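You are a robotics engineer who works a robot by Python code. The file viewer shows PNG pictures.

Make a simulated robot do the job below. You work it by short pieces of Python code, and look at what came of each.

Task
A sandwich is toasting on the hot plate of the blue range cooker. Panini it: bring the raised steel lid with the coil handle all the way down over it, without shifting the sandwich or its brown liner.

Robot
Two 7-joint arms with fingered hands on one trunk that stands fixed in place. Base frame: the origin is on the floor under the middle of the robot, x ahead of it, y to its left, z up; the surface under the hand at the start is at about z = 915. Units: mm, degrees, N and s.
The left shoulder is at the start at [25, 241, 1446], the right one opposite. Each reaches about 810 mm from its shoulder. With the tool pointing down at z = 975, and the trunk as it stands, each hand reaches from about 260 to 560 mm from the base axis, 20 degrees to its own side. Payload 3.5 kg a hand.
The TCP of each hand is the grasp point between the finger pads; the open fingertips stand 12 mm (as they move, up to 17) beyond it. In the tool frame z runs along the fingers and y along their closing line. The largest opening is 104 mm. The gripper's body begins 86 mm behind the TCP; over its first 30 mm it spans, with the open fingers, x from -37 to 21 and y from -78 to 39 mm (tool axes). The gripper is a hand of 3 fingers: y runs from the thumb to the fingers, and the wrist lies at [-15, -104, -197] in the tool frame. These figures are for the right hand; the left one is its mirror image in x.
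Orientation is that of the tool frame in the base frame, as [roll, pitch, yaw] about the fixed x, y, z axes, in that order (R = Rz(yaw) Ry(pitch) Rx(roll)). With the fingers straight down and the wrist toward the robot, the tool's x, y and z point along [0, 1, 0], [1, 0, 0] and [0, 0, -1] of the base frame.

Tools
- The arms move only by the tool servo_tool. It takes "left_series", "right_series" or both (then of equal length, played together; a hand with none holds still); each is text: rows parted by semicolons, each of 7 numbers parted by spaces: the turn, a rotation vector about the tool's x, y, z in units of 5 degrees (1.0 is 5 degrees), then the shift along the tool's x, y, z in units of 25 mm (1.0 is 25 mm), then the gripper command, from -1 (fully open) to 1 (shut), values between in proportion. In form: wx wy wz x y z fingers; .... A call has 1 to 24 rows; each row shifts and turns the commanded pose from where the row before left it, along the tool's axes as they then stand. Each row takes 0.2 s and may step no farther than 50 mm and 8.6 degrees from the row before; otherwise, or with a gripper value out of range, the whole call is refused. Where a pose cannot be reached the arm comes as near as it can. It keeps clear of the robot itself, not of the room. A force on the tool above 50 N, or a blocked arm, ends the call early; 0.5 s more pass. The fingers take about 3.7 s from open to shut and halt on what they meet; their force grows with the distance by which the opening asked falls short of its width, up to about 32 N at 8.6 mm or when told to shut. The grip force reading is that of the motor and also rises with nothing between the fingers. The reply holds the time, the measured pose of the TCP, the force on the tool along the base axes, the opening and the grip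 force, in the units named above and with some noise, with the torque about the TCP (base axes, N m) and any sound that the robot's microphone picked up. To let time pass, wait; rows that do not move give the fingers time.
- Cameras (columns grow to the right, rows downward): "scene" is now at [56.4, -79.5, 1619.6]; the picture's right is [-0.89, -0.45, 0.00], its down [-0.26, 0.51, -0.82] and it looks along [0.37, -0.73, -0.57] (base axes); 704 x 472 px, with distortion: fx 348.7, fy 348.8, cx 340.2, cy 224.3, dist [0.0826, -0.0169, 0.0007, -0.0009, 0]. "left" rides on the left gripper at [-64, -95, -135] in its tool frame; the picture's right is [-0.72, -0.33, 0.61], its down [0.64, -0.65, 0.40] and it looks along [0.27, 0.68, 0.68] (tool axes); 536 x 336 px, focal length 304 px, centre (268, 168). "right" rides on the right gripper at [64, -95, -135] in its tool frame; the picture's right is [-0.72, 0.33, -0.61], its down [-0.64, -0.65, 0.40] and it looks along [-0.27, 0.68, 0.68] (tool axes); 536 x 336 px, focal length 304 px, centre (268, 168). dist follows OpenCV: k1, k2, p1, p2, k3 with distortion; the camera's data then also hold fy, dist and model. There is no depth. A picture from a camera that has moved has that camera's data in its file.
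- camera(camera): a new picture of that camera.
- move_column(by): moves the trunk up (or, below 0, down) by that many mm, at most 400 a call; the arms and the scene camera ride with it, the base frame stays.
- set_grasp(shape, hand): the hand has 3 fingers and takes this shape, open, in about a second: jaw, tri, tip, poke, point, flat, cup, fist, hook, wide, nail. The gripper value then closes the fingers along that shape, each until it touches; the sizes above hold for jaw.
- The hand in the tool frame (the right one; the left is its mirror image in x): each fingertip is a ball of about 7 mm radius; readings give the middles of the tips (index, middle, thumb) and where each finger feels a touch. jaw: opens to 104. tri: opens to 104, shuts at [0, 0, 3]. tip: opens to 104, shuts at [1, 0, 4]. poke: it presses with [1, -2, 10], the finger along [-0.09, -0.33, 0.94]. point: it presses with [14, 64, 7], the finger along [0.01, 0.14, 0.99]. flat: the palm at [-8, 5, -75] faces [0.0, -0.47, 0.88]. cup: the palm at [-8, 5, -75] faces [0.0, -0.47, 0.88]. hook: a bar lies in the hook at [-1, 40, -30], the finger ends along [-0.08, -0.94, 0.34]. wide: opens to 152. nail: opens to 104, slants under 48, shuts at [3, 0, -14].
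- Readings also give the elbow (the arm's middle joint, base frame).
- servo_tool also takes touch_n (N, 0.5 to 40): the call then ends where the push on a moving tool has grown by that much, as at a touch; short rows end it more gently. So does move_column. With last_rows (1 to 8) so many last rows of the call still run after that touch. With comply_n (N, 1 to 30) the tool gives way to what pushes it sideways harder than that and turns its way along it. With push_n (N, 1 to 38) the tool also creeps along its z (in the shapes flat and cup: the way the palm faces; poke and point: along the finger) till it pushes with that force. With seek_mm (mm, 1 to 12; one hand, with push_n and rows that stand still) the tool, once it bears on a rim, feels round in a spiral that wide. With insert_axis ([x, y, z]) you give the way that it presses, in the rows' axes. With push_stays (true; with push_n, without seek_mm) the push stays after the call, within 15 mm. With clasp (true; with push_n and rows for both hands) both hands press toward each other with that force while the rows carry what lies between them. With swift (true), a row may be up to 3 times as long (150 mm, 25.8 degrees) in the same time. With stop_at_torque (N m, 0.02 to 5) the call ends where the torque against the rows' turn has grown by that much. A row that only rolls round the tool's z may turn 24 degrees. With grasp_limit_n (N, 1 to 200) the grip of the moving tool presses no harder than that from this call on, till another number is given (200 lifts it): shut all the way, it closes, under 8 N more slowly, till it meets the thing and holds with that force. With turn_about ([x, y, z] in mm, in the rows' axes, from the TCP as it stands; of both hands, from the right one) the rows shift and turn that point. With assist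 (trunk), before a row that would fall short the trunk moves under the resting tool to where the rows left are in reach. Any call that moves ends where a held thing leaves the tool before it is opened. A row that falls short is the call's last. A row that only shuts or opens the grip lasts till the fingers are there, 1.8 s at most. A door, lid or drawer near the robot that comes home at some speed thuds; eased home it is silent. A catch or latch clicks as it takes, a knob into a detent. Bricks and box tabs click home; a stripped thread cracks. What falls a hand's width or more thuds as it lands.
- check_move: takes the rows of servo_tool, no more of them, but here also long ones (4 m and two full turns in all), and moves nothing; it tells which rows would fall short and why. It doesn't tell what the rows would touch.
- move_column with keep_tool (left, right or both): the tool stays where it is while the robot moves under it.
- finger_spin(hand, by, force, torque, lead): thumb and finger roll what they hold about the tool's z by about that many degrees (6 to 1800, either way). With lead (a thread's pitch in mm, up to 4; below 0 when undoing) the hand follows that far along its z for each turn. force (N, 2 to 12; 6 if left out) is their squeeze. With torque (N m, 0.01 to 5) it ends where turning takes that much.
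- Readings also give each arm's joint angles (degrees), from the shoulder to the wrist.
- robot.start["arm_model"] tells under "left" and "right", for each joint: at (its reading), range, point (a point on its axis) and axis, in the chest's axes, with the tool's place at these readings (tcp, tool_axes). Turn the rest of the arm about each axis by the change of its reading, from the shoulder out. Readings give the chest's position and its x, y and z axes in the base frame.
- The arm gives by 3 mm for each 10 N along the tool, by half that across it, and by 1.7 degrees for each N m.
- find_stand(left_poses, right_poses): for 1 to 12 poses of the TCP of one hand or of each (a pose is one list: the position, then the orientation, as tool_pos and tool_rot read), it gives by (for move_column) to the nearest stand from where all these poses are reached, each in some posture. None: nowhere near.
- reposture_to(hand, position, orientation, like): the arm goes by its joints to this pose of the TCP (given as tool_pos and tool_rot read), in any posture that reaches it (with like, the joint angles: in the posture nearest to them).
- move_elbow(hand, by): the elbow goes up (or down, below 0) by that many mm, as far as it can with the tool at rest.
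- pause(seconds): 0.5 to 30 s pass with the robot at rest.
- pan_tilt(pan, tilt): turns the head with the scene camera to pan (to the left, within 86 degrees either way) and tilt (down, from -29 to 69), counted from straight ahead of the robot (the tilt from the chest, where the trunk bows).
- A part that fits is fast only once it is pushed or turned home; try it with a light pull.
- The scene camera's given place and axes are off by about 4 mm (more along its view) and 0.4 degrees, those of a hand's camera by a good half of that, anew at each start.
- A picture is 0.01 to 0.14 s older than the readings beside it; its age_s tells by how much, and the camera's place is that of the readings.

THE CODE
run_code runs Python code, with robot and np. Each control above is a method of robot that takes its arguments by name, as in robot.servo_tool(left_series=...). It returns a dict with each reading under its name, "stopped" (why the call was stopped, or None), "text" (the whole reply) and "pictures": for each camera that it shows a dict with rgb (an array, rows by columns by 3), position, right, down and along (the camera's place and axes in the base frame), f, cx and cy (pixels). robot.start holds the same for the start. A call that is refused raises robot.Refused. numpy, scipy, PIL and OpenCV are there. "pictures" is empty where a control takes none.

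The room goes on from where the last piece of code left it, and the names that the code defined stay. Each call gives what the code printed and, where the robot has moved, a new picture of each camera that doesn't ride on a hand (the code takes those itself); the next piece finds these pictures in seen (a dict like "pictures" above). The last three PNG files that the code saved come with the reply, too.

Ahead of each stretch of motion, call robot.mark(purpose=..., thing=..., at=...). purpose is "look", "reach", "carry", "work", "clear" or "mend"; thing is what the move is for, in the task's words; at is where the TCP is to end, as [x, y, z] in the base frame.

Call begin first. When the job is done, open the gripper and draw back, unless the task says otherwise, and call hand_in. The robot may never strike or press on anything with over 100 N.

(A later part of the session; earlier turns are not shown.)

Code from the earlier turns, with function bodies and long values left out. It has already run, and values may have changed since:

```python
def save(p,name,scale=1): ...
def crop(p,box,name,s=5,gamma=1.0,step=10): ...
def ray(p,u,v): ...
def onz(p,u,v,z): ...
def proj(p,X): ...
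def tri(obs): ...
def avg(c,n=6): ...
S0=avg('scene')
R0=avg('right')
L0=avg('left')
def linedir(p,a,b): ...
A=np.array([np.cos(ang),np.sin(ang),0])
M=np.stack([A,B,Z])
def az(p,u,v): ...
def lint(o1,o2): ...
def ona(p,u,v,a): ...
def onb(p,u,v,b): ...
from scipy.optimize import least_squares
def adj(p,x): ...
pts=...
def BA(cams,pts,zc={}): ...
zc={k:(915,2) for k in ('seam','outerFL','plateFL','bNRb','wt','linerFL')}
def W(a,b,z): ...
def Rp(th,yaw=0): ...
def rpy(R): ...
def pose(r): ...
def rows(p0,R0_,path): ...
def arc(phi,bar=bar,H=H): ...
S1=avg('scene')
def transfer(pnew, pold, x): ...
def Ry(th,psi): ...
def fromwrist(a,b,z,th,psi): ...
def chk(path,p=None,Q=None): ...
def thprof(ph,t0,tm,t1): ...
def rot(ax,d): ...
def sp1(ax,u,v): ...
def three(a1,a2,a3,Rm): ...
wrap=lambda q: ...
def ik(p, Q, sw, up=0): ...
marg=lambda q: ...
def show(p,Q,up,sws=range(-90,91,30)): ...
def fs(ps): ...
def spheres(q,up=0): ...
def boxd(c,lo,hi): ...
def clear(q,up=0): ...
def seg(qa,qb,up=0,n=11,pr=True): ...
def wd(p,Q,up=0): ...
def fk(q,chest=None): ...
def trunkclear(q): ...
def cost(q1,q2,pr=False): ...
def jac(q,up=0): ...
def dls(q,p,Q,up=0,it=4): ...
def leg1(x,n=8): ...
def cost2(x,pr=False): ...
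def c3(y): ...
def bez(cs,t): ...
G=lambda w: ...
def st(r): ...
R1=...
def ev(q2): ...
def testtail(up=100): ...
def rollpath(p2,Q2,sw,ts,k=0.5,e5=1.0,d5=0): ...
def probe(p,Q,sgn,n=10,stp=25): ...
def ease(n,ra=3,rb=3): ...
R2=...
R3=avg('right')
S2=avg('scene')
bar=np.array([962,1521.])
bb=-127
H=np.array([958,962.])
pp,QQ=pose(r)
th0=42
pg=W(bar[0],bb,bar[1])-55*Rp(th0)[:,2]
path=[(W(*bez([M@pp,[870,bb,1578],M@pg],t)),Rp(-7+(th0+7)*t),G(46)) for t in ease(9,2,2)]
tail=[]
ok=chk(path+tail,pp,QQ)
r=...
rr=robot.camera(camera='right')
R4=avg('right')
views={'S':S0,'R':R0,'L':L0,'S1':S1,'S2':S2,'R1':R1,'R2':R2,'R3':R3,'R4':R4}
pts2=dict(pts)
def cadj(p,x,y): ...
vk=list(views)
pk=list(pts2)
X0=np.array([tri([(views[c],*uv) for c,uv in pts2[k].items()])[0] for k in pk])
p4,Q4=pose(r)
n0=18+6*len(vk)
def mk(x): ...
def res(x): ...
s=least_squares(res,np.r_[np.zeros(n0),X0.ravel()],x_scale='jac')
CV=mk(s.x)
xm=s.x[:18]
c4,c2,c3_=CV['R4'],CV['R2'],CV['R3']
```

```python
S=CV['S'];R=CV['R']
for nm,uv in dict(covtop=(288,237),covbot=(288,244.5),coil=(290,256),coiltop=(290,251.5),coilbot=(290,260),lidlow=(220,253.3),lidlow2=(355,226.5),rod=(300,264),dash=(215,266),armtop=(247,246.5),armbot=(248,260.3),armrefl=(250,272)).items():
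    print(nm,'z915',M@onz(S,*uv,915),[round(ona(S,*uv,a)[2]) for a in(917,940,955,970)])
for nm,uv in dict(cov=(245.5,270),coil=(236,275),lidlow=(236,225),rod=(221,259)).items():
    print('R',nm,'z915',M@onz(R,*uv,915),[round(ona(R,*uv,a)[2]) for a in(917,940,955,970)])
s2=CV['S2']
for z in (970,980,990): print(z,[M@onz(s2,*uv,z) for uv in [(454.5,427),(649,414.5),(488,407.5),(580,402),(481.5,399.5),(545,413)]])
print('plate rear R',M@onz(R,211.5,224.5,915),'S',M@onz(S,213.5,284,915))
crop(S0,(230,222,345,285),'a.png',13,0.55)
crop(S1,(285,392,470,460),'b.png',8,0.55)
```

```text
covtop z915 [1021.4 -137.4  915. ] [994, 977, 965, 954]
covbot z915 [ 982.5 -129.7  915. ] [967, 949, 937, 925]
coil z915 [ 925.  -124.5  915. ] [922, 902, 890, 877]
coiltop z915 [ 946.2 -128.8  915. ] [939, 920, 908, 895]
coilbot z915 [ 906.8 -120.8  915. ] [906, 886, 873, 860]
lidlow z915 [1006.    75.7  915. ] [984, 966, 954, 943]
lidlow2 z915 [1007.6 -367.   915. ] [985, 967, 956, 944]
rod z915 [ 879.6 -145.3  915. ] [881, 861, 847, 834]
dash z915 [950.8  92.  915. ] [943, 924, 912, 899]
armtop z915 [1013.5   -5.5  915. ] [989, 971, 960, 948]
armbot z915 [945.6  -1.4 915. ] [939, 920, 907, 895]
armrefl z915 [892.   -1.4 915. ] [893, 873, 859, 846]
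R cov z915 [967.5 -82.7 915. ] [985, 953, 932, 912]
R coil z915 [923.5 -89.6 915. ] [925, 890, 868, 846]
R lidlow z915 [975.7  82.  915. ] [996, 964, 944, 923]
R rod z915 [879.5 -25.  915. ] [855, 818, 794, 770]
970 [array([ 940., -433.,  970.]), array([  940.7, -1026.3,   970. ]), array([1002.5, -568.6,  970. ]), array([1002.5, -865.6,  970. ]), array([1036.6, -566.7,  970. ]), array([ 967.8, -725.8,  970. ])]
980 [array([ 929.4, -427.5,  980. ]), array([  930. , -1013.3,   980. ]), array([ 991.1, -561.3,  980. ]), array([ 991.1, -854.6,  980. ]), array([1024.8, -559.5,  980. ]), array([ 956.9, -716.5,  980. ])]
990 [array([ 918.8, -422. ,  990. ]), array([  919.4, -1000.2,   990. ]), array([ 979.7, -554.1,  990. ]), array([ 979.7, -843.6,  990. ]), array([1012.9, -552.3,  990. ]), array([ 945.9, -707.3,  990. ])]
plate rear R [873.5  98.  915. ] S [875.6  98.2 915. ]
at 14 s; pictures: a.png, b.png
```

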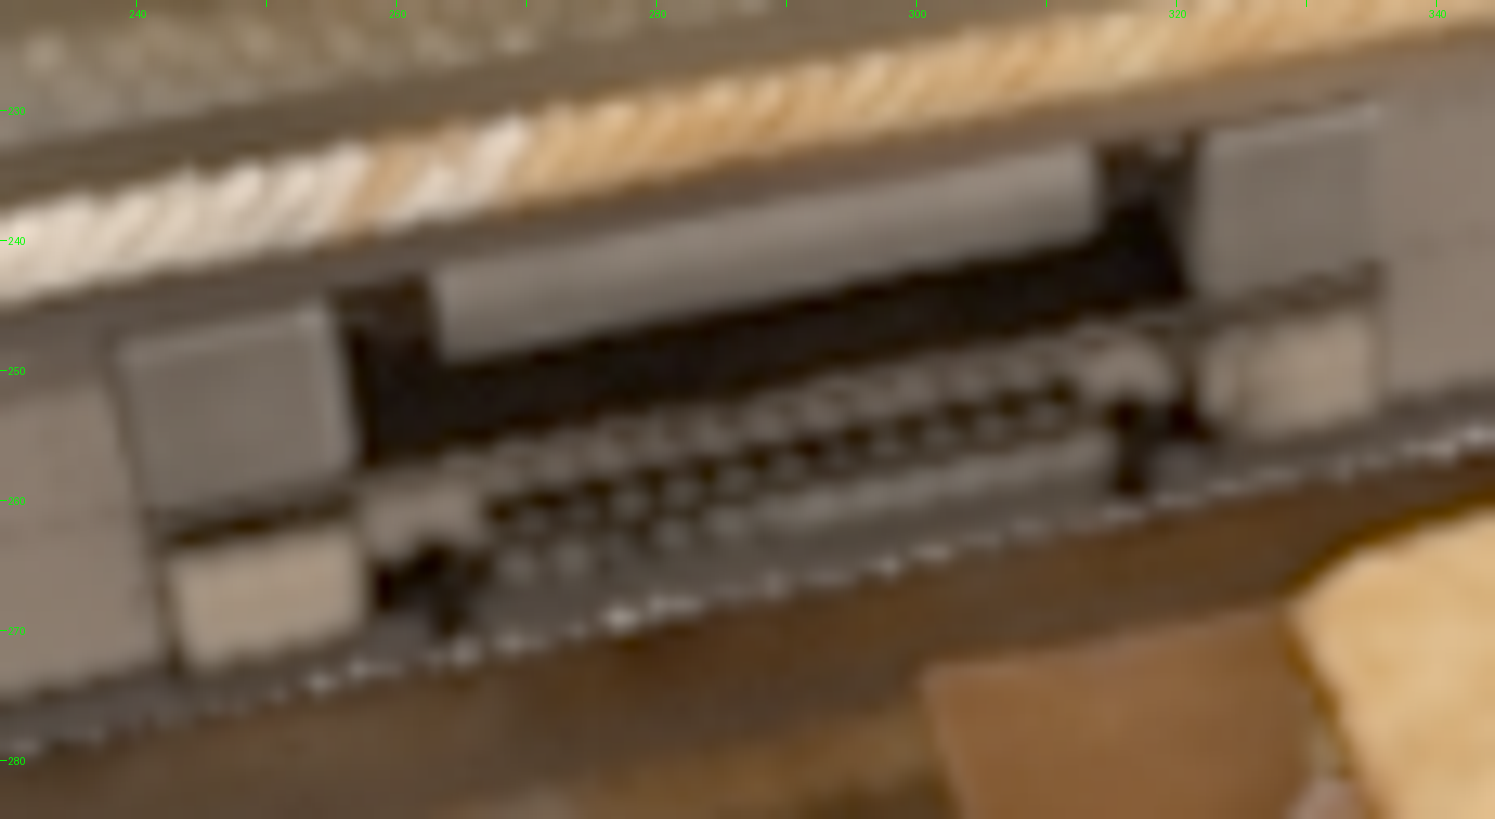

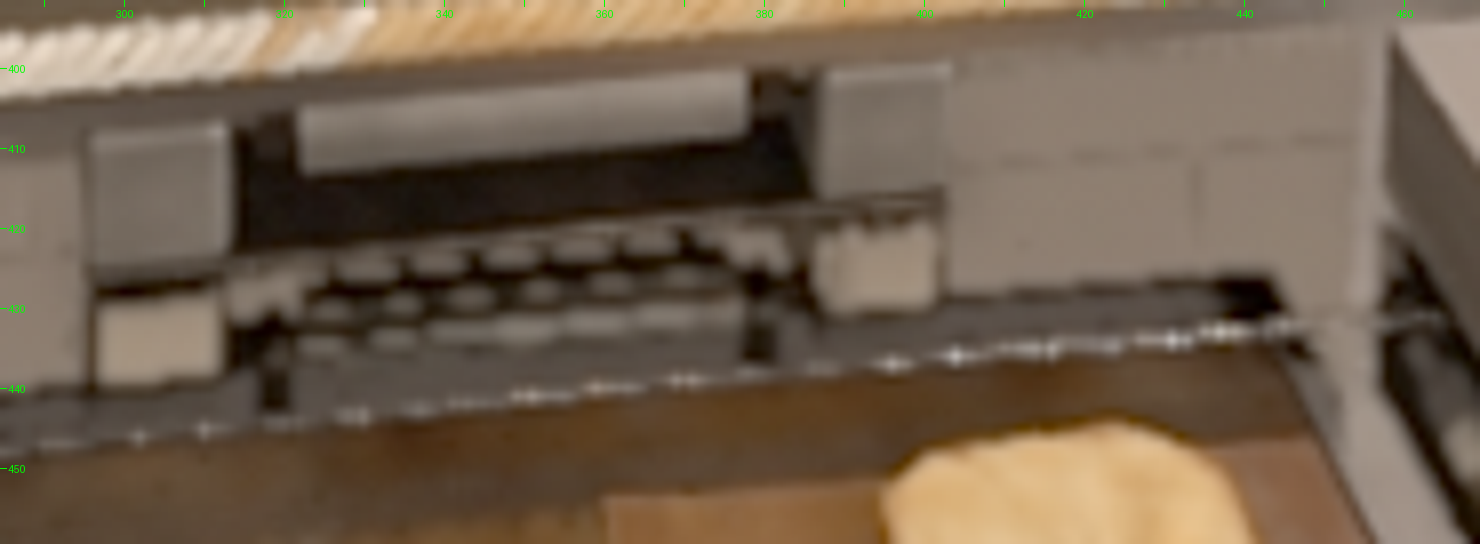

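```python
robot.mark(purpose='look',thing='sandwich and front of the hot plate',at=list(map(float,pose(r)[0])))
r=robot.pan_tilt(pan=-60,tilt=46);st(r)
S3=avg('scene');S3c=cadj(S3,xm[:6],np.zeros(6));crop(S3,(0,0,704,472),'a.png',2,0.65,20)
```

```text
stopped None t 15.8 TCP [ 918.5 -126.6 1559.2] th 41.8 x [0.0, 1.0, 0.003] 
 F [0.4 0.2 0.3] T [-0.01, -0.03, 0.0] w 46.8 0.1 
 q [55.8, 50.4, 3.5, 63.9, 4.4, -44.9, 19.4] elbow [ 474.  -198.4 1463.6] chest [0.6, -0.8, 1548.2] [[5.7, 30.2, 4.7], [-11.5, 29.9, 2.6], [-0.6, -30.6, 3.0]]
at 16 s; pictures: scene, a.png
```

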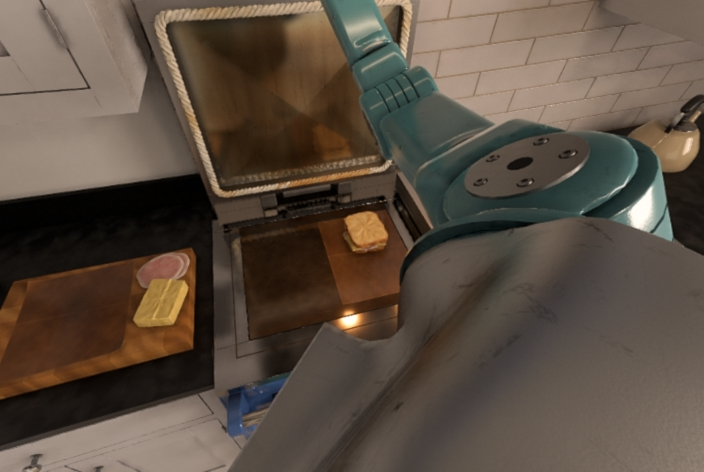

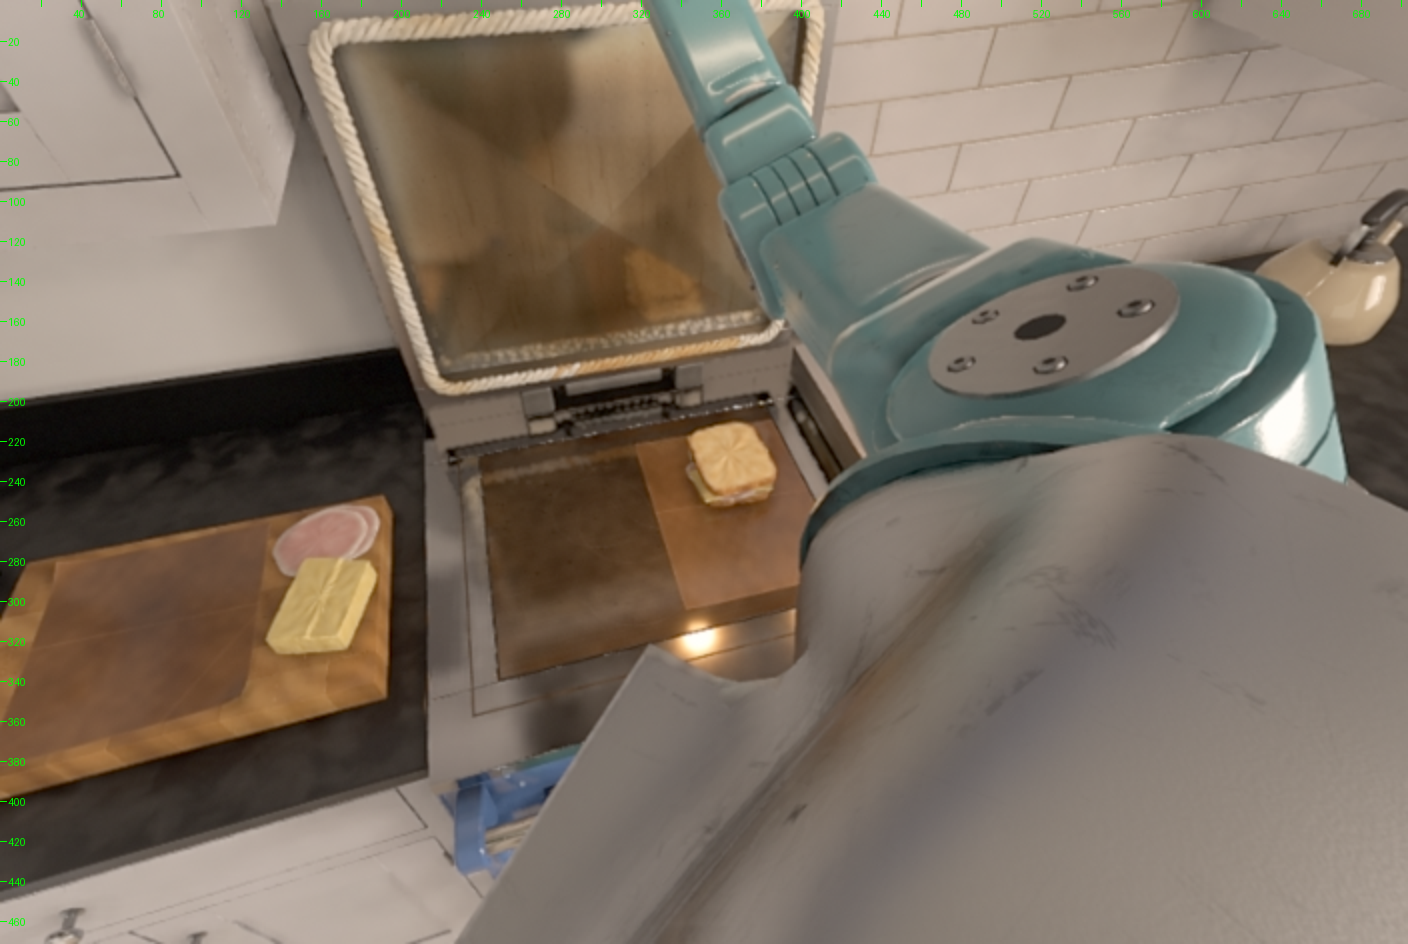

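```python
print('rail',lint((S,365,463),(R,24,300)),lint((S3c,246,421),(R,22,250)))
print('sandwich',[M@onz(S,351,276,z) for z in(940,950,960)],M@tri([(S,351,276),(S3c,365.5,228)])[0])
bar=np.array([961,1523.5]);bb=-129;H=np.array([955,956.]);th0=47
pp,QQ=pose(r);Qg=Rp(th0);pb=W(bar[0],bb,bar[1]);pg=pb+3*Qg[:,1]
path=[(bez([pp,pg-30*Qg[:,2]+1*Qg[:,1],pg],t),Rp(42+5*min(1,t*1.6)),G(37)) for t in np.linspace(0,1,7)[1:]]
tail=[]
for ph in (0,8,16,24,32,40,48,56,64,72,80,85,90,91.5):
    q=arc(ph,bar,H);tail.append((W(q[0],bb,q[1]),Rp(thprof(ph,th0,19,45)),0))
ok=chk(path+tail,pp,QQ);print(ok)
if ok.startswith('every'):
    robot.mark(purpose='reach',thing='coil handle of the steel lid',at=list(map(float,pg)))
    r=robot.servo_tool(right_series=rows(pp,QQ,path),touch_n=6);st(r)
    R5=avg('right');crop(R5,(60,60,380,336),'a.png',4,1,20)
    c5=cadj(R5,xm[6:12],np.zeros(6));print(proj(c5,[W(bar[0],b,bar[1]) for b in(-60,-100,-130)]))
```

```text
rail (array([ 352.6, -144.8,  890.3]), array([352.6,  -5.6, 890.3])) (array([354.1, 122.5, 865.8]), array([354.1, 117.3, 865.8]))
sandwich [array([ 759.3, -263.1,  940. ]), array([ 749.5, -259.4,  950. ]), array([ 739.7, -255.8,  960. ])] [ 695.3 -242.1 1004.9]
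every row is in reach
stopped None t 18.6 TCP [ 965.4 -128.8 1525.4] th 47.2 x [0.0, 1.0, -0.003] 
 F [-0.9  0.2  1. ] T [-0.02, 0.02, 0.01] w 37.9 0.1 
 q [75.1, 47.1, -3.9, 33.2, 5.3, -32.6, 9.9] elbow [ 486.8 -167.  1520.6] chest [0.5, -0.9, 1548.2] [[5.9, 25.9, 3.5], [-11.1, 25.8, 4.0], [-0.1, -26.7, 1.7]]
  right joints allow a turn about the tool's z of [30.0, -10.0]
[[144.9 153.1]
 [209.1 204.2]
 [251.6 238.2]]
at 19 s; pictures: scene, a.png
```

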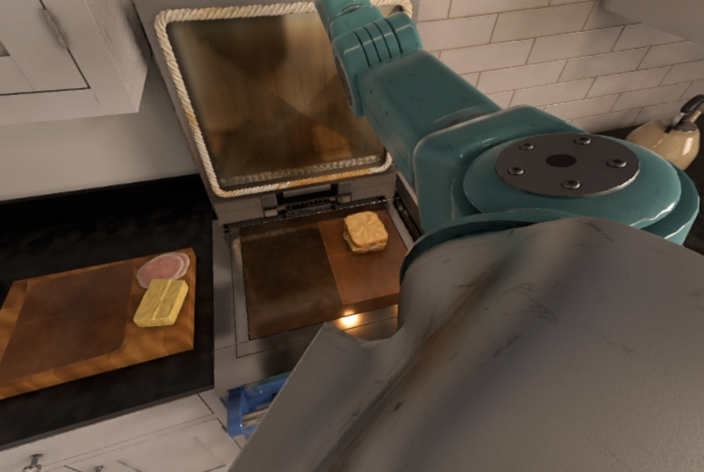

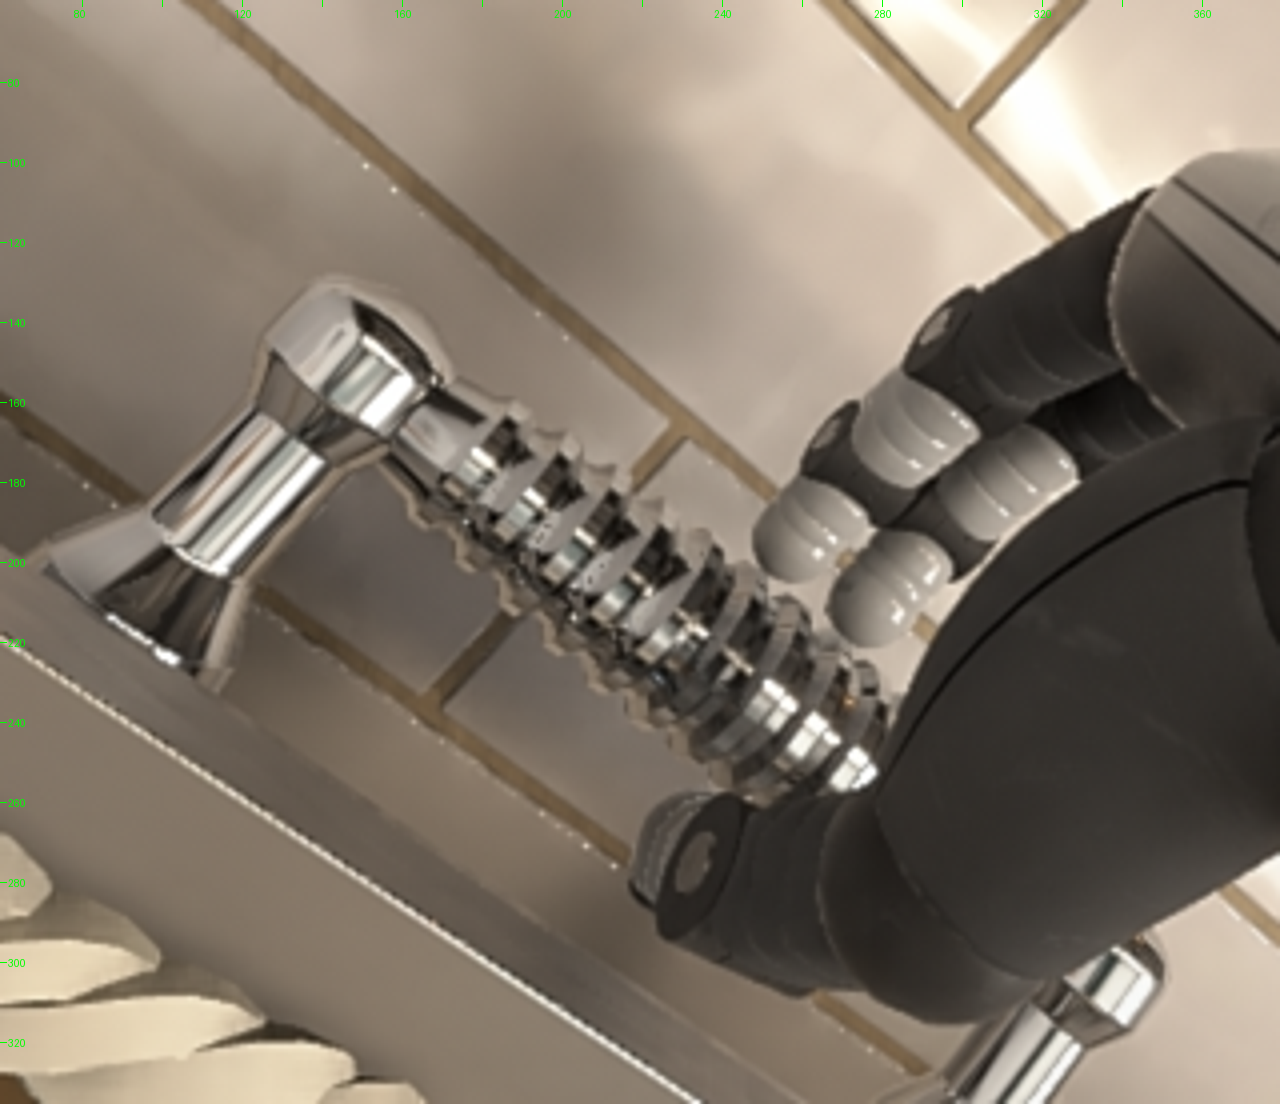

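```python
pp,QQ=pose(r)
robot.mark(purpose='reach',thing='coil handle of the steel lid',at=list(map(float,pp-4*QQ[:,1])))
r=robot.servo_tool(right_series='0 0 0 0 -0.02 0 1; 0 0 0 0 -0.06 0 1; 0 0 0 0 -0.06 0 1; 0 0 0 0 0 0 1; 0 0 0 0 0 0 1');st(r)
R6=avg('right');crop(R6,(60,60,380,336),'a.png',4,1,20)
```

```text
stopped None t 20.7 TCP [ 964.  -129.8 1523.6] th 47.1 x [0.0, 1.0, -0.005] 
 F [ 5.1 -0.3  2.4] T [-0.01, 0.01, 0.06] w 16.1 31.8 
 q [73.5, 47.3, -3.5, 35.3, 5.5, -33.3, 10.5] elbow [ 484.9 -164.8 1514.5] chest [1.6, -0.5, 1548.0] [[3.4, 14.9, 4.0], [-12.4, 16.1, 3.8], [-0.9, -16.2, 1.9]]
  left_mean force [-0.03, -0.08, 0.09]
  right_mean force [4.18, -3.22, 2.33]
  right_touch [[4.1, 11.9, 3.0], [-13.2, 11.9, 4.0], [-1.0, -11.8, 1.9]]
  right joints allow a turn about the tool's z of [30.0, -10.0]
at 21 s; pictures: scene, a.png
```

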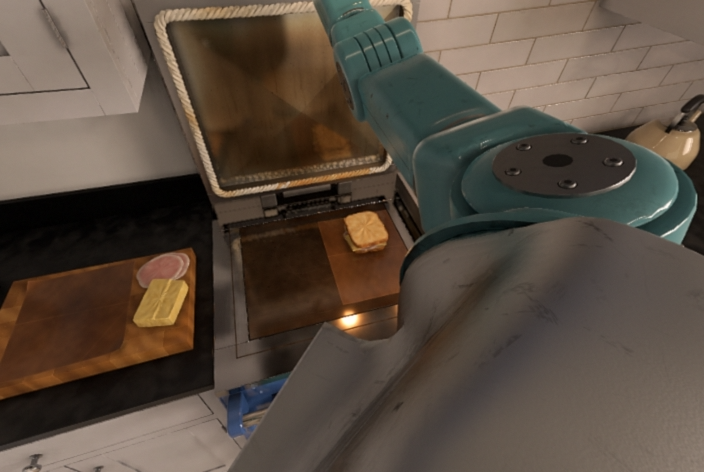

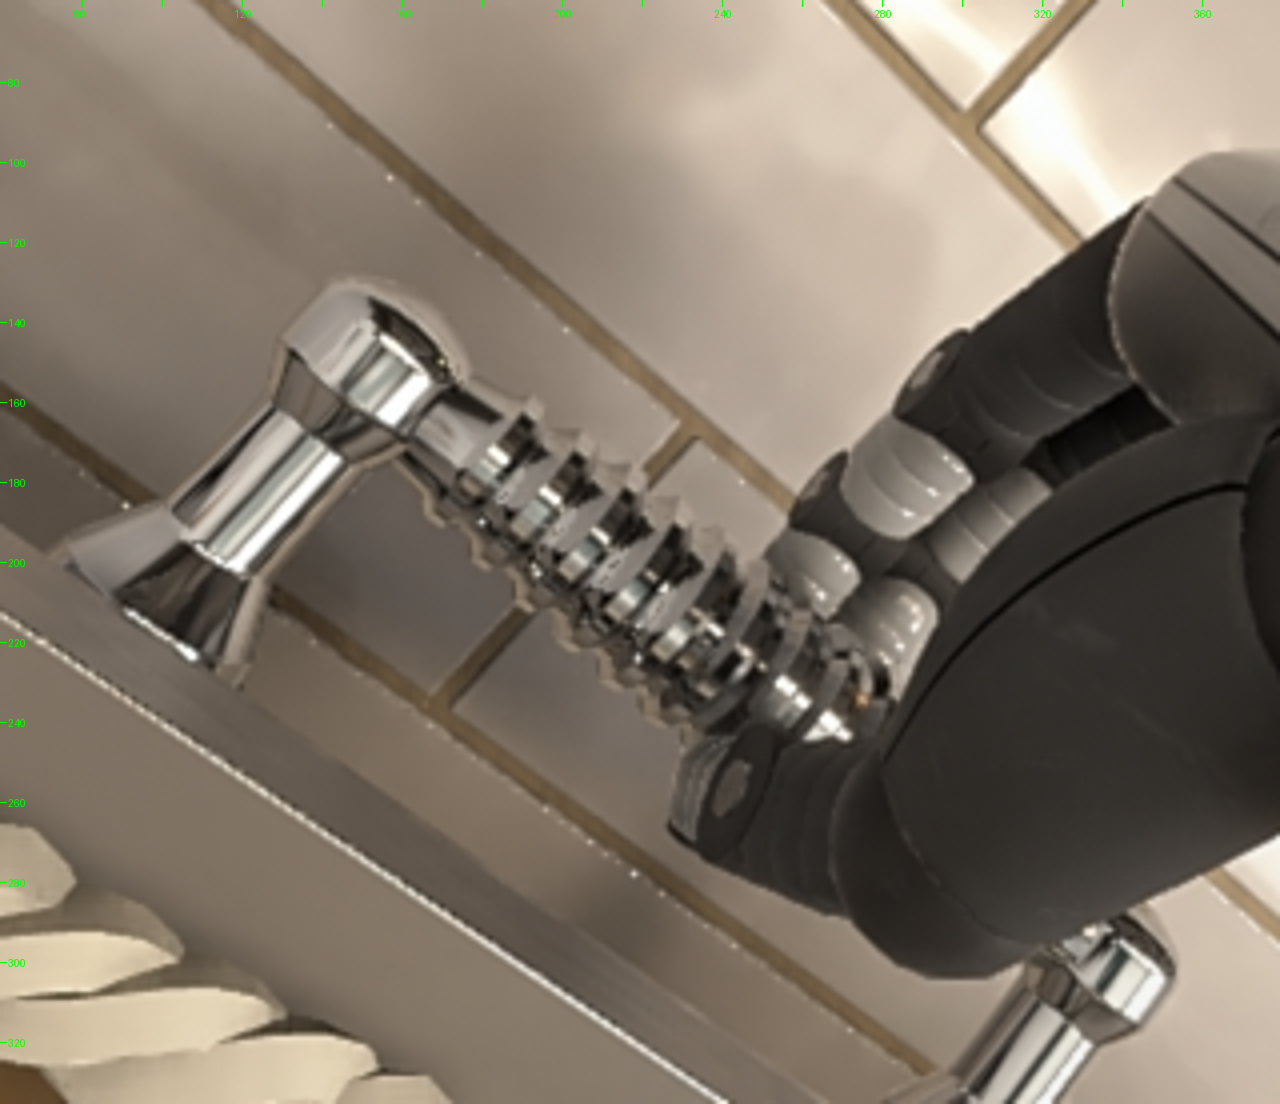

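```python
from scipy.interpolate import PchipInterpolator as PC
bar=np.array([965.3,1522.3]);H=np.array([957,956.]);bb=-129.3
cmd=(W(962.8,-129.3,1523.0),Rp(47.1))
TH=PC([0,14,32,50,90],[47.1,34,20,19,44])
def tcp(ph,dr=0,bz=2):
    q=arc(ph,bar,H);u=(q-H)/np.linalg.norm(q-H);q=q+dr*u;Q=Rp(float(TH(min(ph,90))))
    return W(q[0],bb,q[1])-bz*Q[:,2],Q
log=[]
def state(r,name='a.png'):
    st(r);p,Q=pose(r);c=M@(p+2*Q[:,2]);v=c[[0,2]]-H;v0=bar-H
    ph=np.degrees(np.arctan2(v[1],v[0])-np.arctan2(v0[1],v0[0]))%360;u=v/np.linalg.norm(v);t=np.array([-u[1],u[0]])
    F=(M@np.array(r.get('right_mean force',r['right_contact_force'])))[[0,2]]
    print('phi %.1f dr %.1f Frad %.1f Ftan(closing+) %.1f'%(ph,np.linalg.norm(v)-np.linalg.norm(v0),F@u,F@t),'meas-cmd',M@(p-cmd[0]))
    I=avg('right',3);log.append((r,I));crop(I,(0,0,536,336),name,3,1,20)
path=[(*tcp(.2+15.8*t,-1*t),1) for t in ease(13,4,2)]
robot.mark(purpose='work',thing='steel lid with the coil handle',at=list(map(float,path[-1][0])))
r=robot.servo_tool(right_series=rows(*cmd,path));cmd=path[-1][:2];state(r)
```

```text
stopped None t 23.6 TCP [ 808.5 -129.4 1504.8] th 31.8 x [-0.003, 1.0, -0.007] 
 F [3.3 0.3 2.2] T [-0.01, -0.04, 0.07] w 15.6 32.1 
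 q [14.9, 42.9, 26.1, 104.4, -7.4, -47.8, 32.9] elbow [ 390.9 -252.2 1345.7] chest [1.4, -0.3, 1545.8] [[5.3, 15.1, 4.1], [-12.4, 16.1, 3.8], [-0.9, -16.9, 1.8]]
  right_touch [[4.7, 12.0, 3.2], [-12.2, 12.0, 3.4], [-0.7, -12.0, 2.6]]
  right joints allow a turn about the tool's z of [220.0, -270.0]
phi 15.8 dr 0.7 Frad 1.3 Ftan(closing+) -3.7 meas-cmd [ 1.1 -0.1  2. ]
at 24 s; pictures: scene, a.png
```

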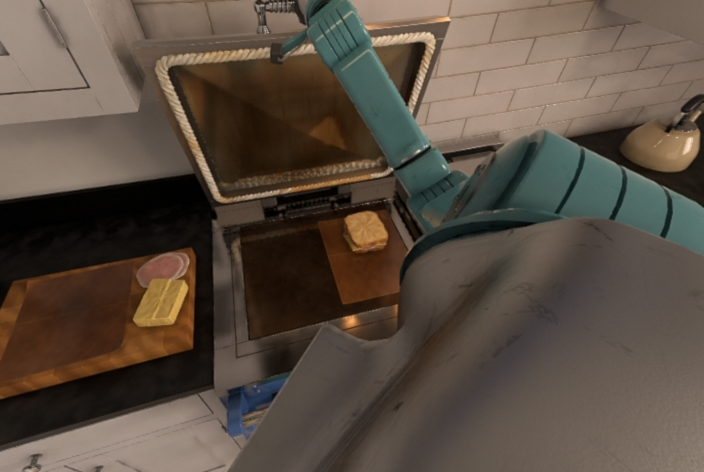

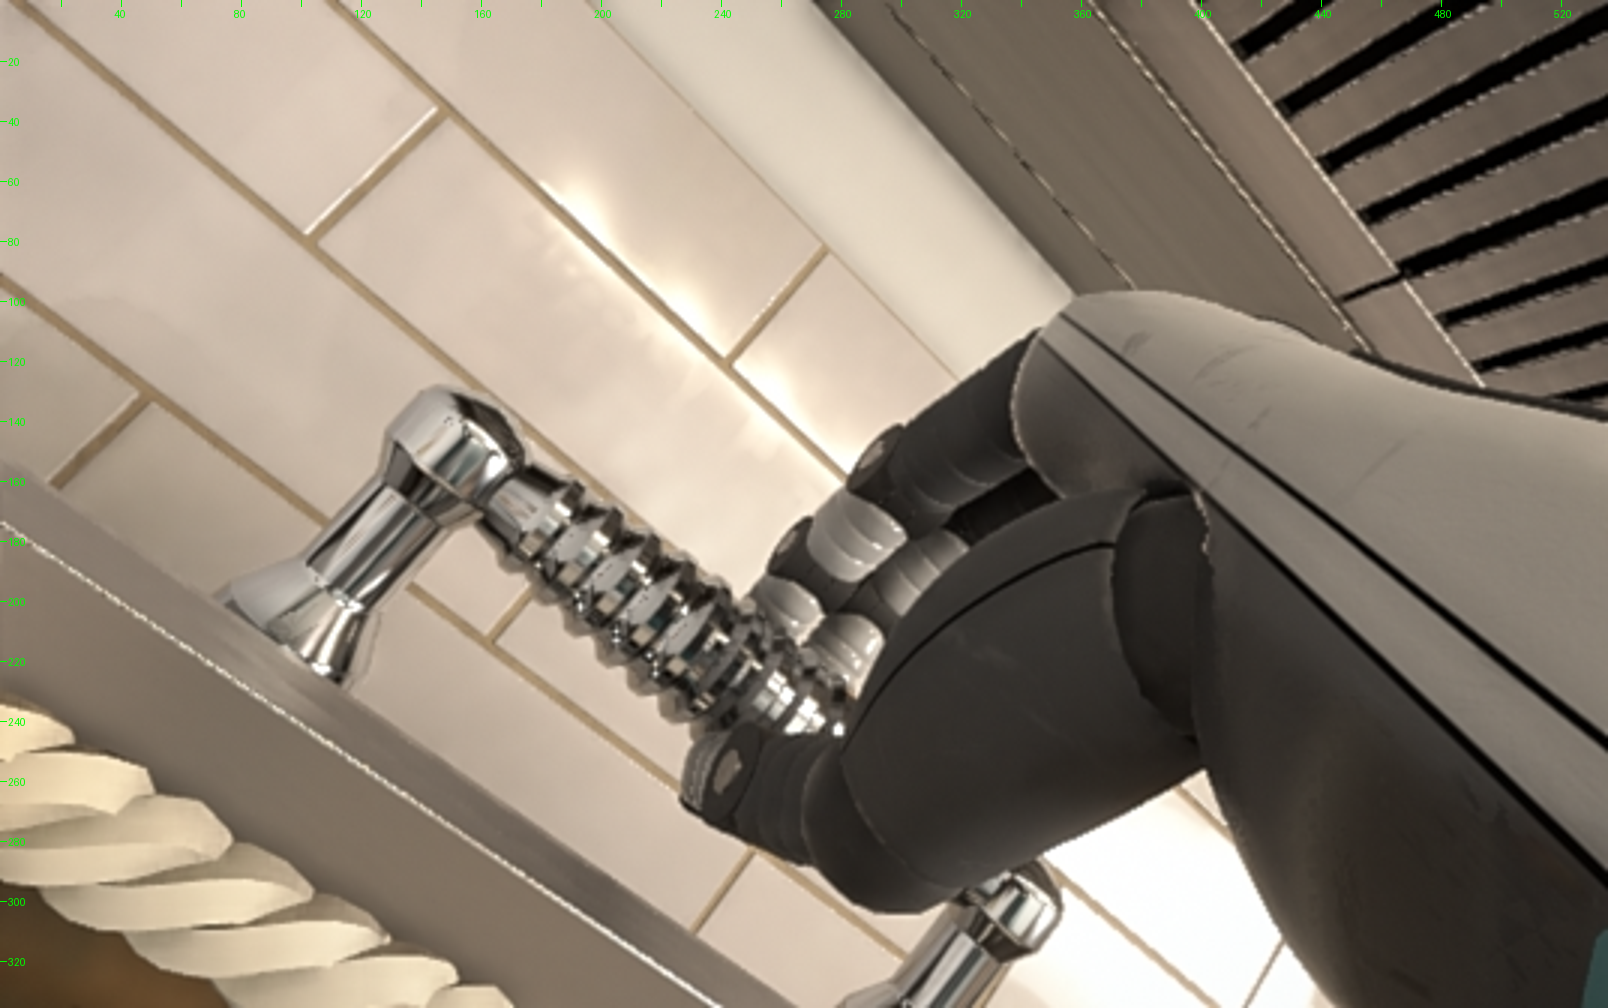

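```python
path=[(*tcp(16+30*t,-1-1.5*t),1) for t in ease(17,2,2)]
ok=chk(path,*cmd);print(ok)
if ok.startswith('every'):
    robot.mark(purpose='work',thing='steel lid with the coil handle',at=list(map(float,path[-1][0])))
    r=robot.servo_tool(right_series=rows(*cmd,path));cmd=path[-1][:2];state(r)
```

```text
every row is in reach
stopped None t 28.4 TCP [ 556.1 -130.5 1354.4] th 19.3 x [-0.002, 1.0, 0.0] 
 F [ 0.2 -1.1 -0.1] T [0.13, 0.02, -0.02] w 14.9 32.3 
 q [-43.6, 28.3, 11.0, 136.2, -81.6, -59.0, 98.5] elbow [ 174.  -373.  1337.5] chest [-0.3, -0.6, 1547.0] [[7.3, 13.1, 3.0], [-10.9, 13.5, 2.7], [0.3, -17.3, 2.7]]
  right_touch [[8.1, 8.5, 2.2], [-11.0, 9.1, 1.4], [-0.3, -13.1, 0.3]]
  right joints allow a turn about the tool's z of [90.0, -60.0]
phi 45.9 dr -2.9 Frad -0.2 Ftan(closing+) -0.1 meas-cmd [ 0.8 -1.2  0.2]
at 28 s; pictures: scene, a.png
```

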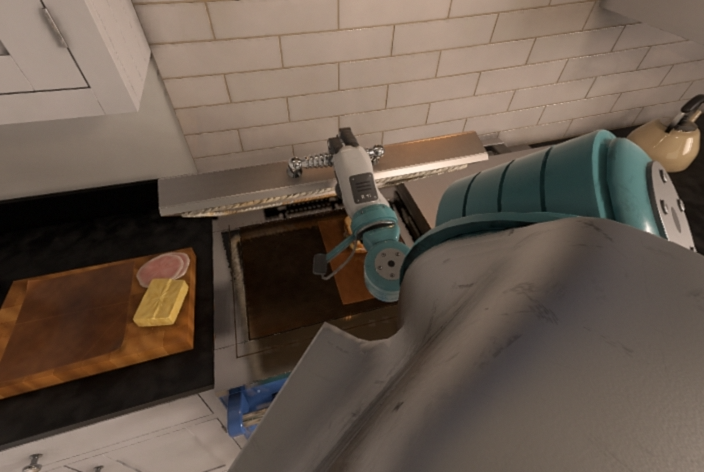

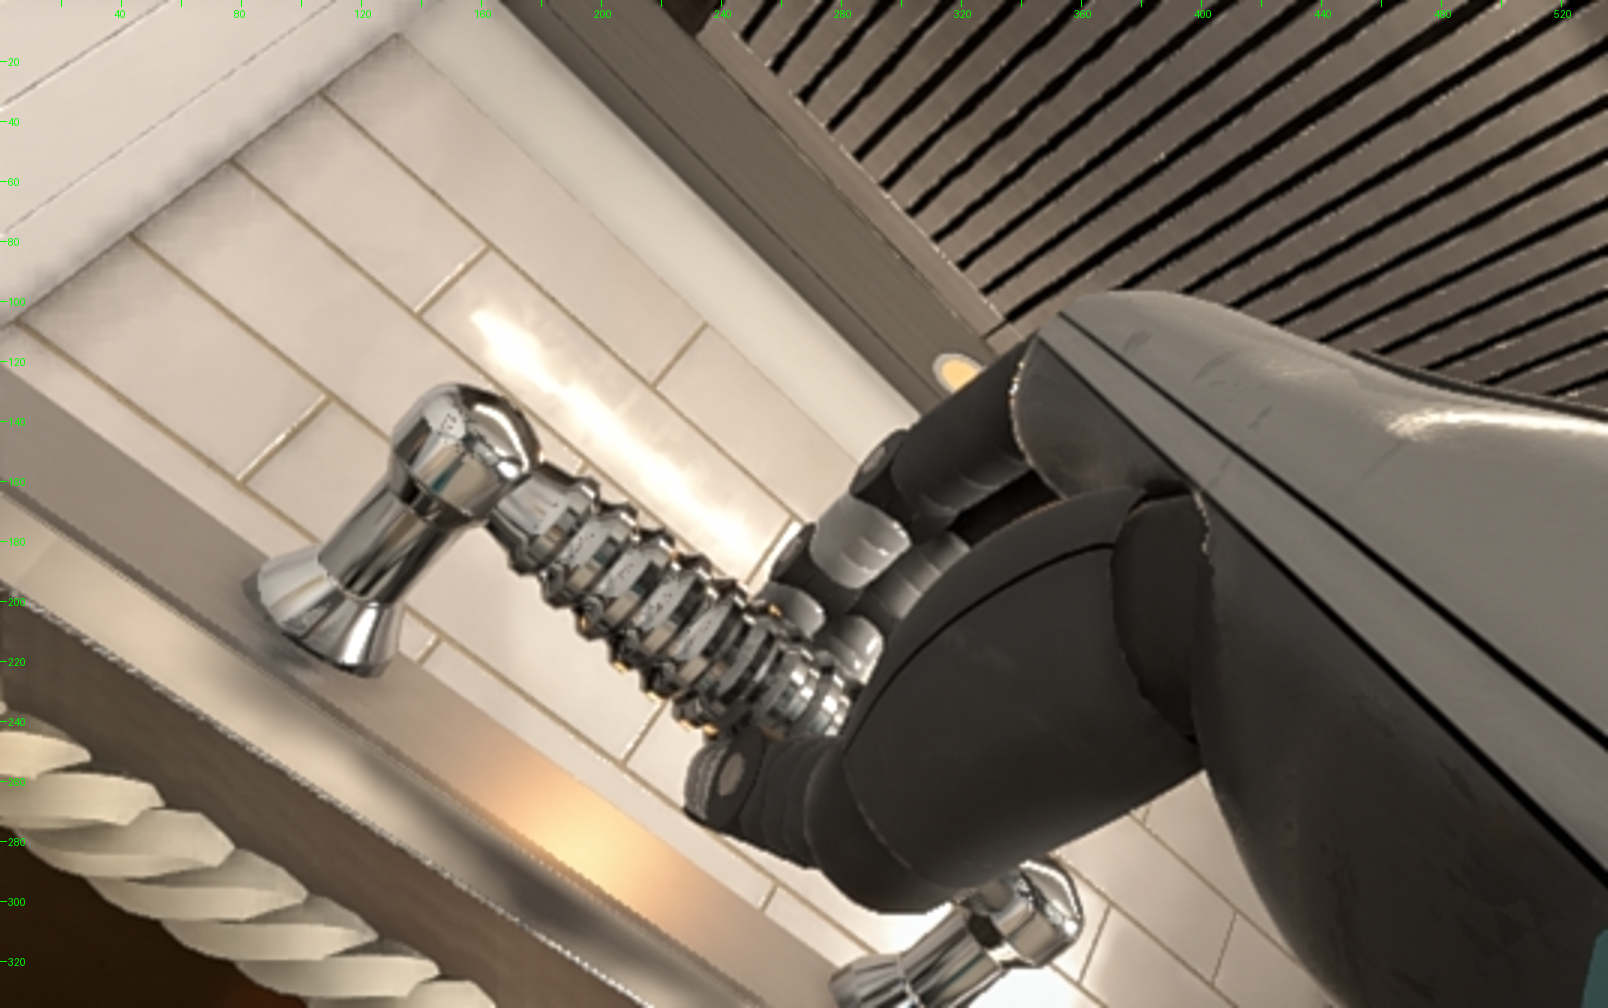

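```python
path=[(*tcp(46+34*t,-2.5+2*t),1) for t in ease(20,2,3)]
ok=chk(path+[(*tcp(k,0),1) for k in(85,90,92)],*cmd);print(ok)
if ok.startswith('every'):
    robot.mark(purpose='work',thing='steel lid with the coil handle',at=list(map(float,path[-1][0])))
    r=robot.servo_tool(right_series=rows(*cmd,path));cmd=path[-1][:2];state(r)
    save(avg('left'),'b.png',2)
```

```text
every row is in reach
stopped None t 32.9 TCP [ 409.8 -131.2 1059.9] th 33.8 x [-0.002, 1.0, 0.0] 
 F [20.8  1.  -3.3] T [-0.05, -0.05, 0.05] w 13.5 32.2 
 q [-38.3, 12.8, -16.2, 86.5, -110.2, -75.1, 137.1] elbow [ 111.9 -313.7 1298.5] chest [4.0, -2.5, 1546.3] [[2.7, 12.2, 1.8], [-11.1, 10.7, 1.4], [1.0, -7.9, -0.2]]
  right_touch [[4.5, 13.4, -4.5], [-10.6, 9.2, -1.5], [0.7, -6.9, -8.2]]
  right joints allow a turn about the tool's z of [70.0, -90.0]
phi 80.2 dr -11.2 Frad -21.0 Ftan(closing+) -0.6 meas-cmd [10.2 -1.9 -3.6]
at 33 s; pictures: scene, a.png, b.png
```

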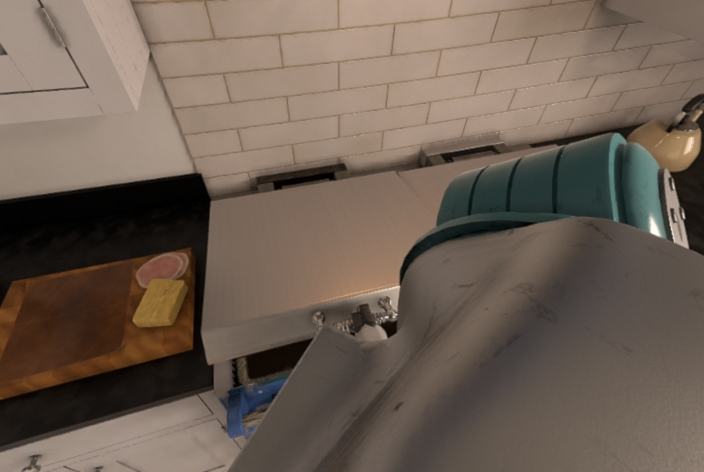

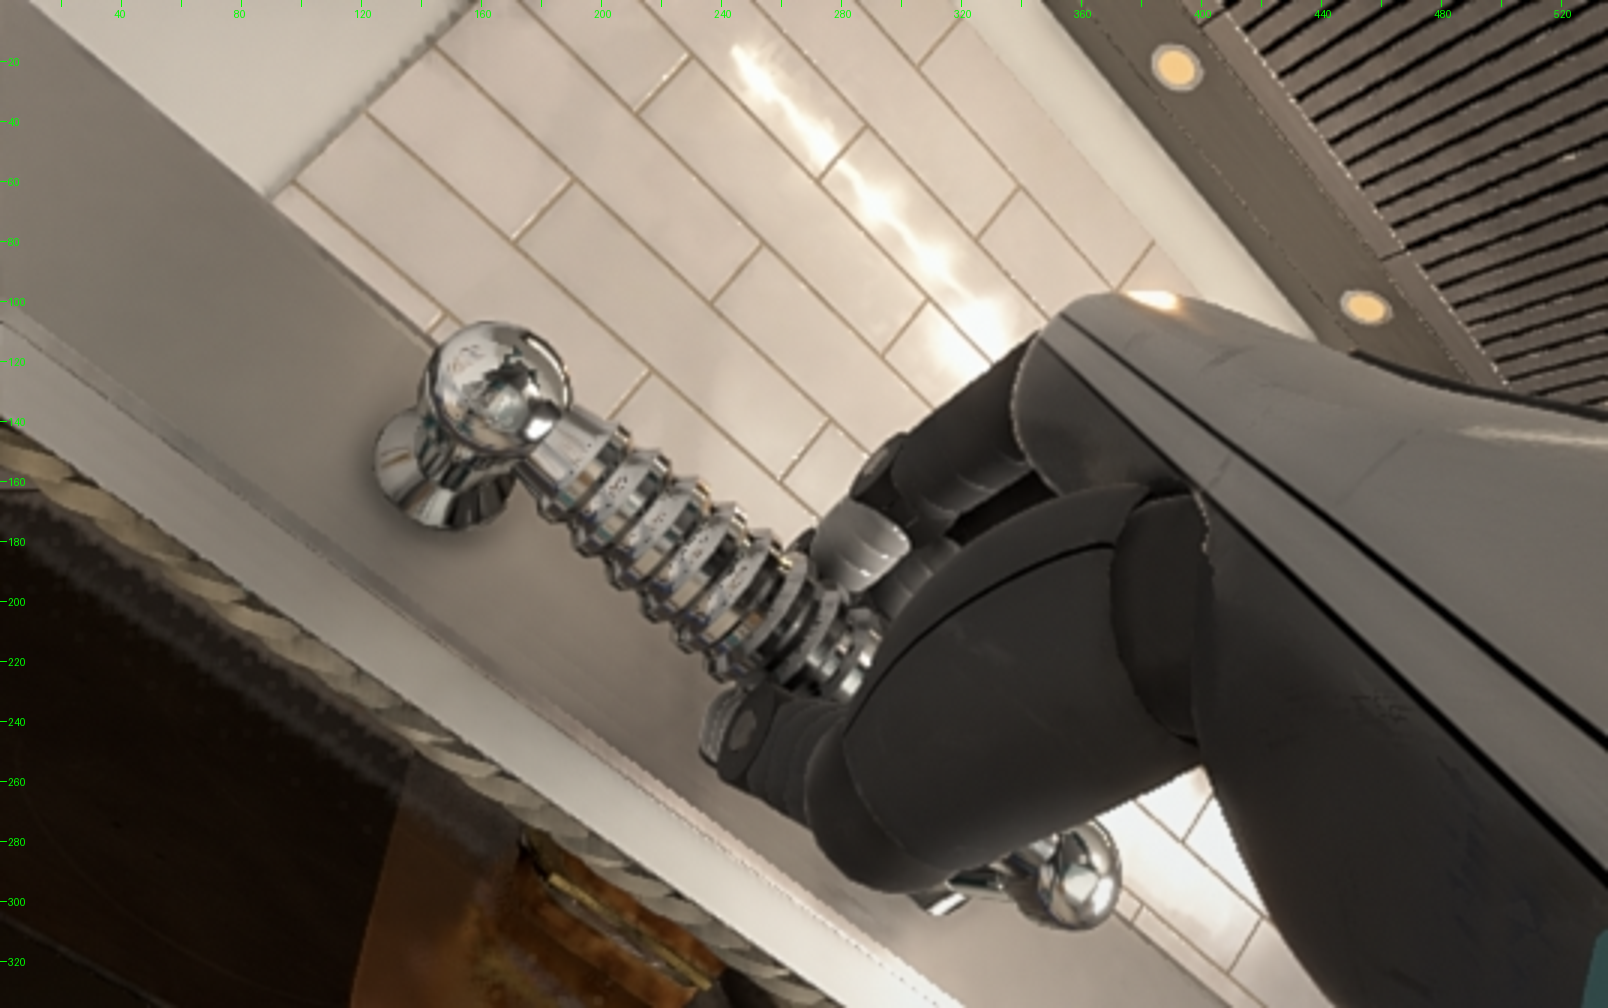

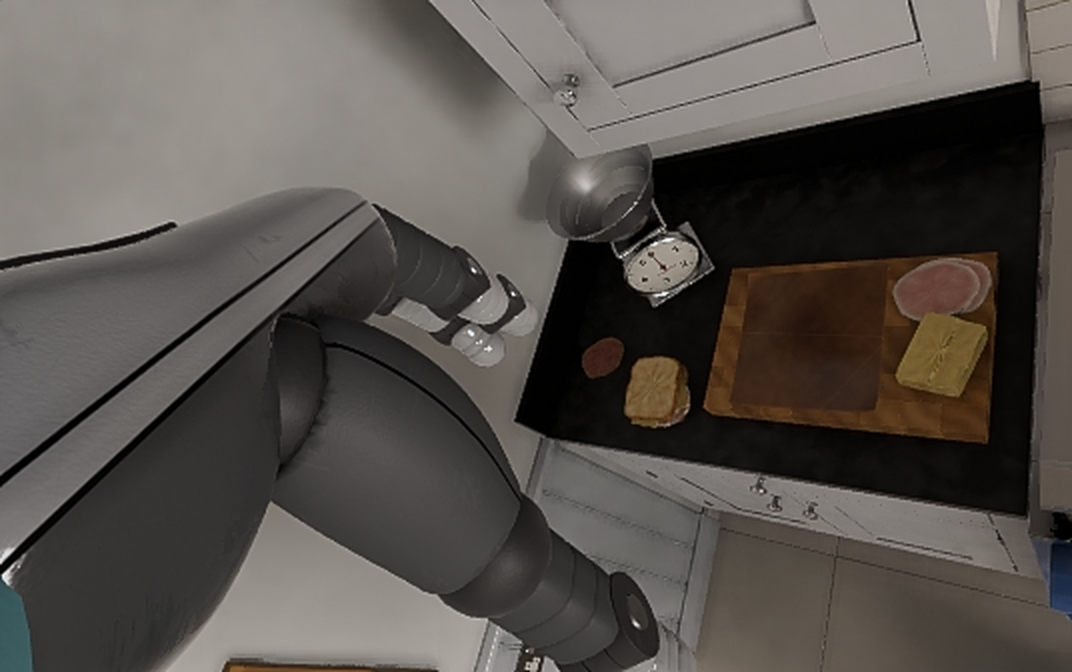

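```python
H2=np.array([955,956.5]);barnow=np.array([399.8,1070.2]);pm,Qm=pose(r);defl=pm-cmd[0]
def tcp2(d,th):
    q=arc(d,barnow,H2);Q=Rp(th);return W(q[0],-131.2,q[1])-Q@np.array([0,3,-14.]),Q
th_c=float(TH(80));off=cmd[0]-tcp2(0,th_c)[0]
path=[]
for t in np.linspace(0,1,25)[1:]:
    p,Q=tcp2(11.5*t,th_c+(41-th_c)*min(1,t/.75));path.append((p+off+2*min(1,t*2)*A,Q,1))
ok=chk(path,*cmd);print(ok,M@off,M@path[-1][0])
if ok.startswith('every'):
    robot.mark(purpose='work',thing='steel lid with the coil handle',at=list(map(float,tcp2(10.3,41)[0])))
    r=robot.servo_tool(right_series=rows(*cmd,path),touch_n=12);cmd=path[-1][:2];state(r);print(r['text'])
```

```text
every row is in reach [-10.2   1.9   3.6] [ 388.7 -129.3  949.4]
stopped stopped in row 22 (right hand): the force on the tool changed by as much as was asked; the commanded pose now lies on the row's line, as far along as the tool got t 37.8 TCP [ 401.8 -131.5  973.5] th 40.4 x [0.003, 1.0, 0.012] 
 F [ 5.9 -1.9  3.8] T [0.13, 0.13, -0.02] w 9.1 31.8 
 q [-26.3, 12.9, -25.2, 63.0, -102.4, -78.4, 147.6] elbow [ 147.8 -270.3 1270.8] chest [2.2, -0.4, 1547.0] [[5.7, 10.6, 2.9], [-11.0, 4.8, 0.8], [1.2, -0.9, -2.0]]
  right_touch [[6.7, 19.4, -16.6], [-11.7, 17.6, -12.7], [1.7, -2.4, -11.7]]
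  right joints allow a turn about the tool's z of [50.0, -100.0]
  stopped in row 22 (right hand) the force on the tool changed by as much as was asked; the commanded pose now lies on the row's line, as far along as the tool got
phi 89.2 dr -12.5 Frad -5.8 Ftan(closing+) -4.0 meas-cmd [13.1 -2.2 24.1]
t: 37.8
left_tool_pos: [347.4, -20.9, 1777.4]
left_tool_rot: [-180.0, -0.1, 90.1]
left_contact_force: [0.7, -0.6, -0.1]
left_moment: [-0.01, -0.01, -0.04]
left_grip_width: 103.6
left_grip_force: 0.1
left_shape: jaw
left_fingertips: [[-5.9, 58.4, 3.2], [11.6, 59.3, 4.0], [0.6, -59.4, 2.2]]
left_joint angles: [144.8, -1.4, -74.1, 55.7, -83.3, 112.4, -118.9]
left_elbow: [186.6, 204.8, 1796.0]
right_tool_pos: [191.2, -377.1, 973.5]
right_tool_rot: [130.4, -0.7, 44.8]
right_contact_force: [2.8, -5.5, 3.8]
right_moment: [0.19, 0.0, -0.02]
right_grip_width: 9.1
right_grip_force: 31.8
right_shape: jaw
right_fingertips: [[5.7, 10.6, 2.9], [-11.0, 4.8, 0.8], [1.2, -0.9, -2.0]]
right_touch: [[6.7, 19.4, -16.6], [-11.7, 17.6, -12.7], [1.7, -2.4, -11.7]]
right_joint angles: [-26.3, 12.9, -25.2, 63.0, -102.4, -78.4, 147.6]
right_elbow: [-86.6, -295.6, 1270.8]
right joints allow a turn about the tool's z of: [50.0, -100.0]
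trunk travel left (down, up): [-641.0, 113.0]
chest position: [2.2, -0.4, 1547.0]
chest axes: [[1.0, 0.0, -0.0033], [0.0, 1.0, 0.0006], [0.0033, -0.0006, 1.0]]
head pan, tilt: [-60.0, 46.1]
stopped in row 22 (right hand): the force on the tool changed by as much as was asked; the commanded pose now lies on the row's line, as far along as the tool got
at 38 s; pictures: scene, a.png
```

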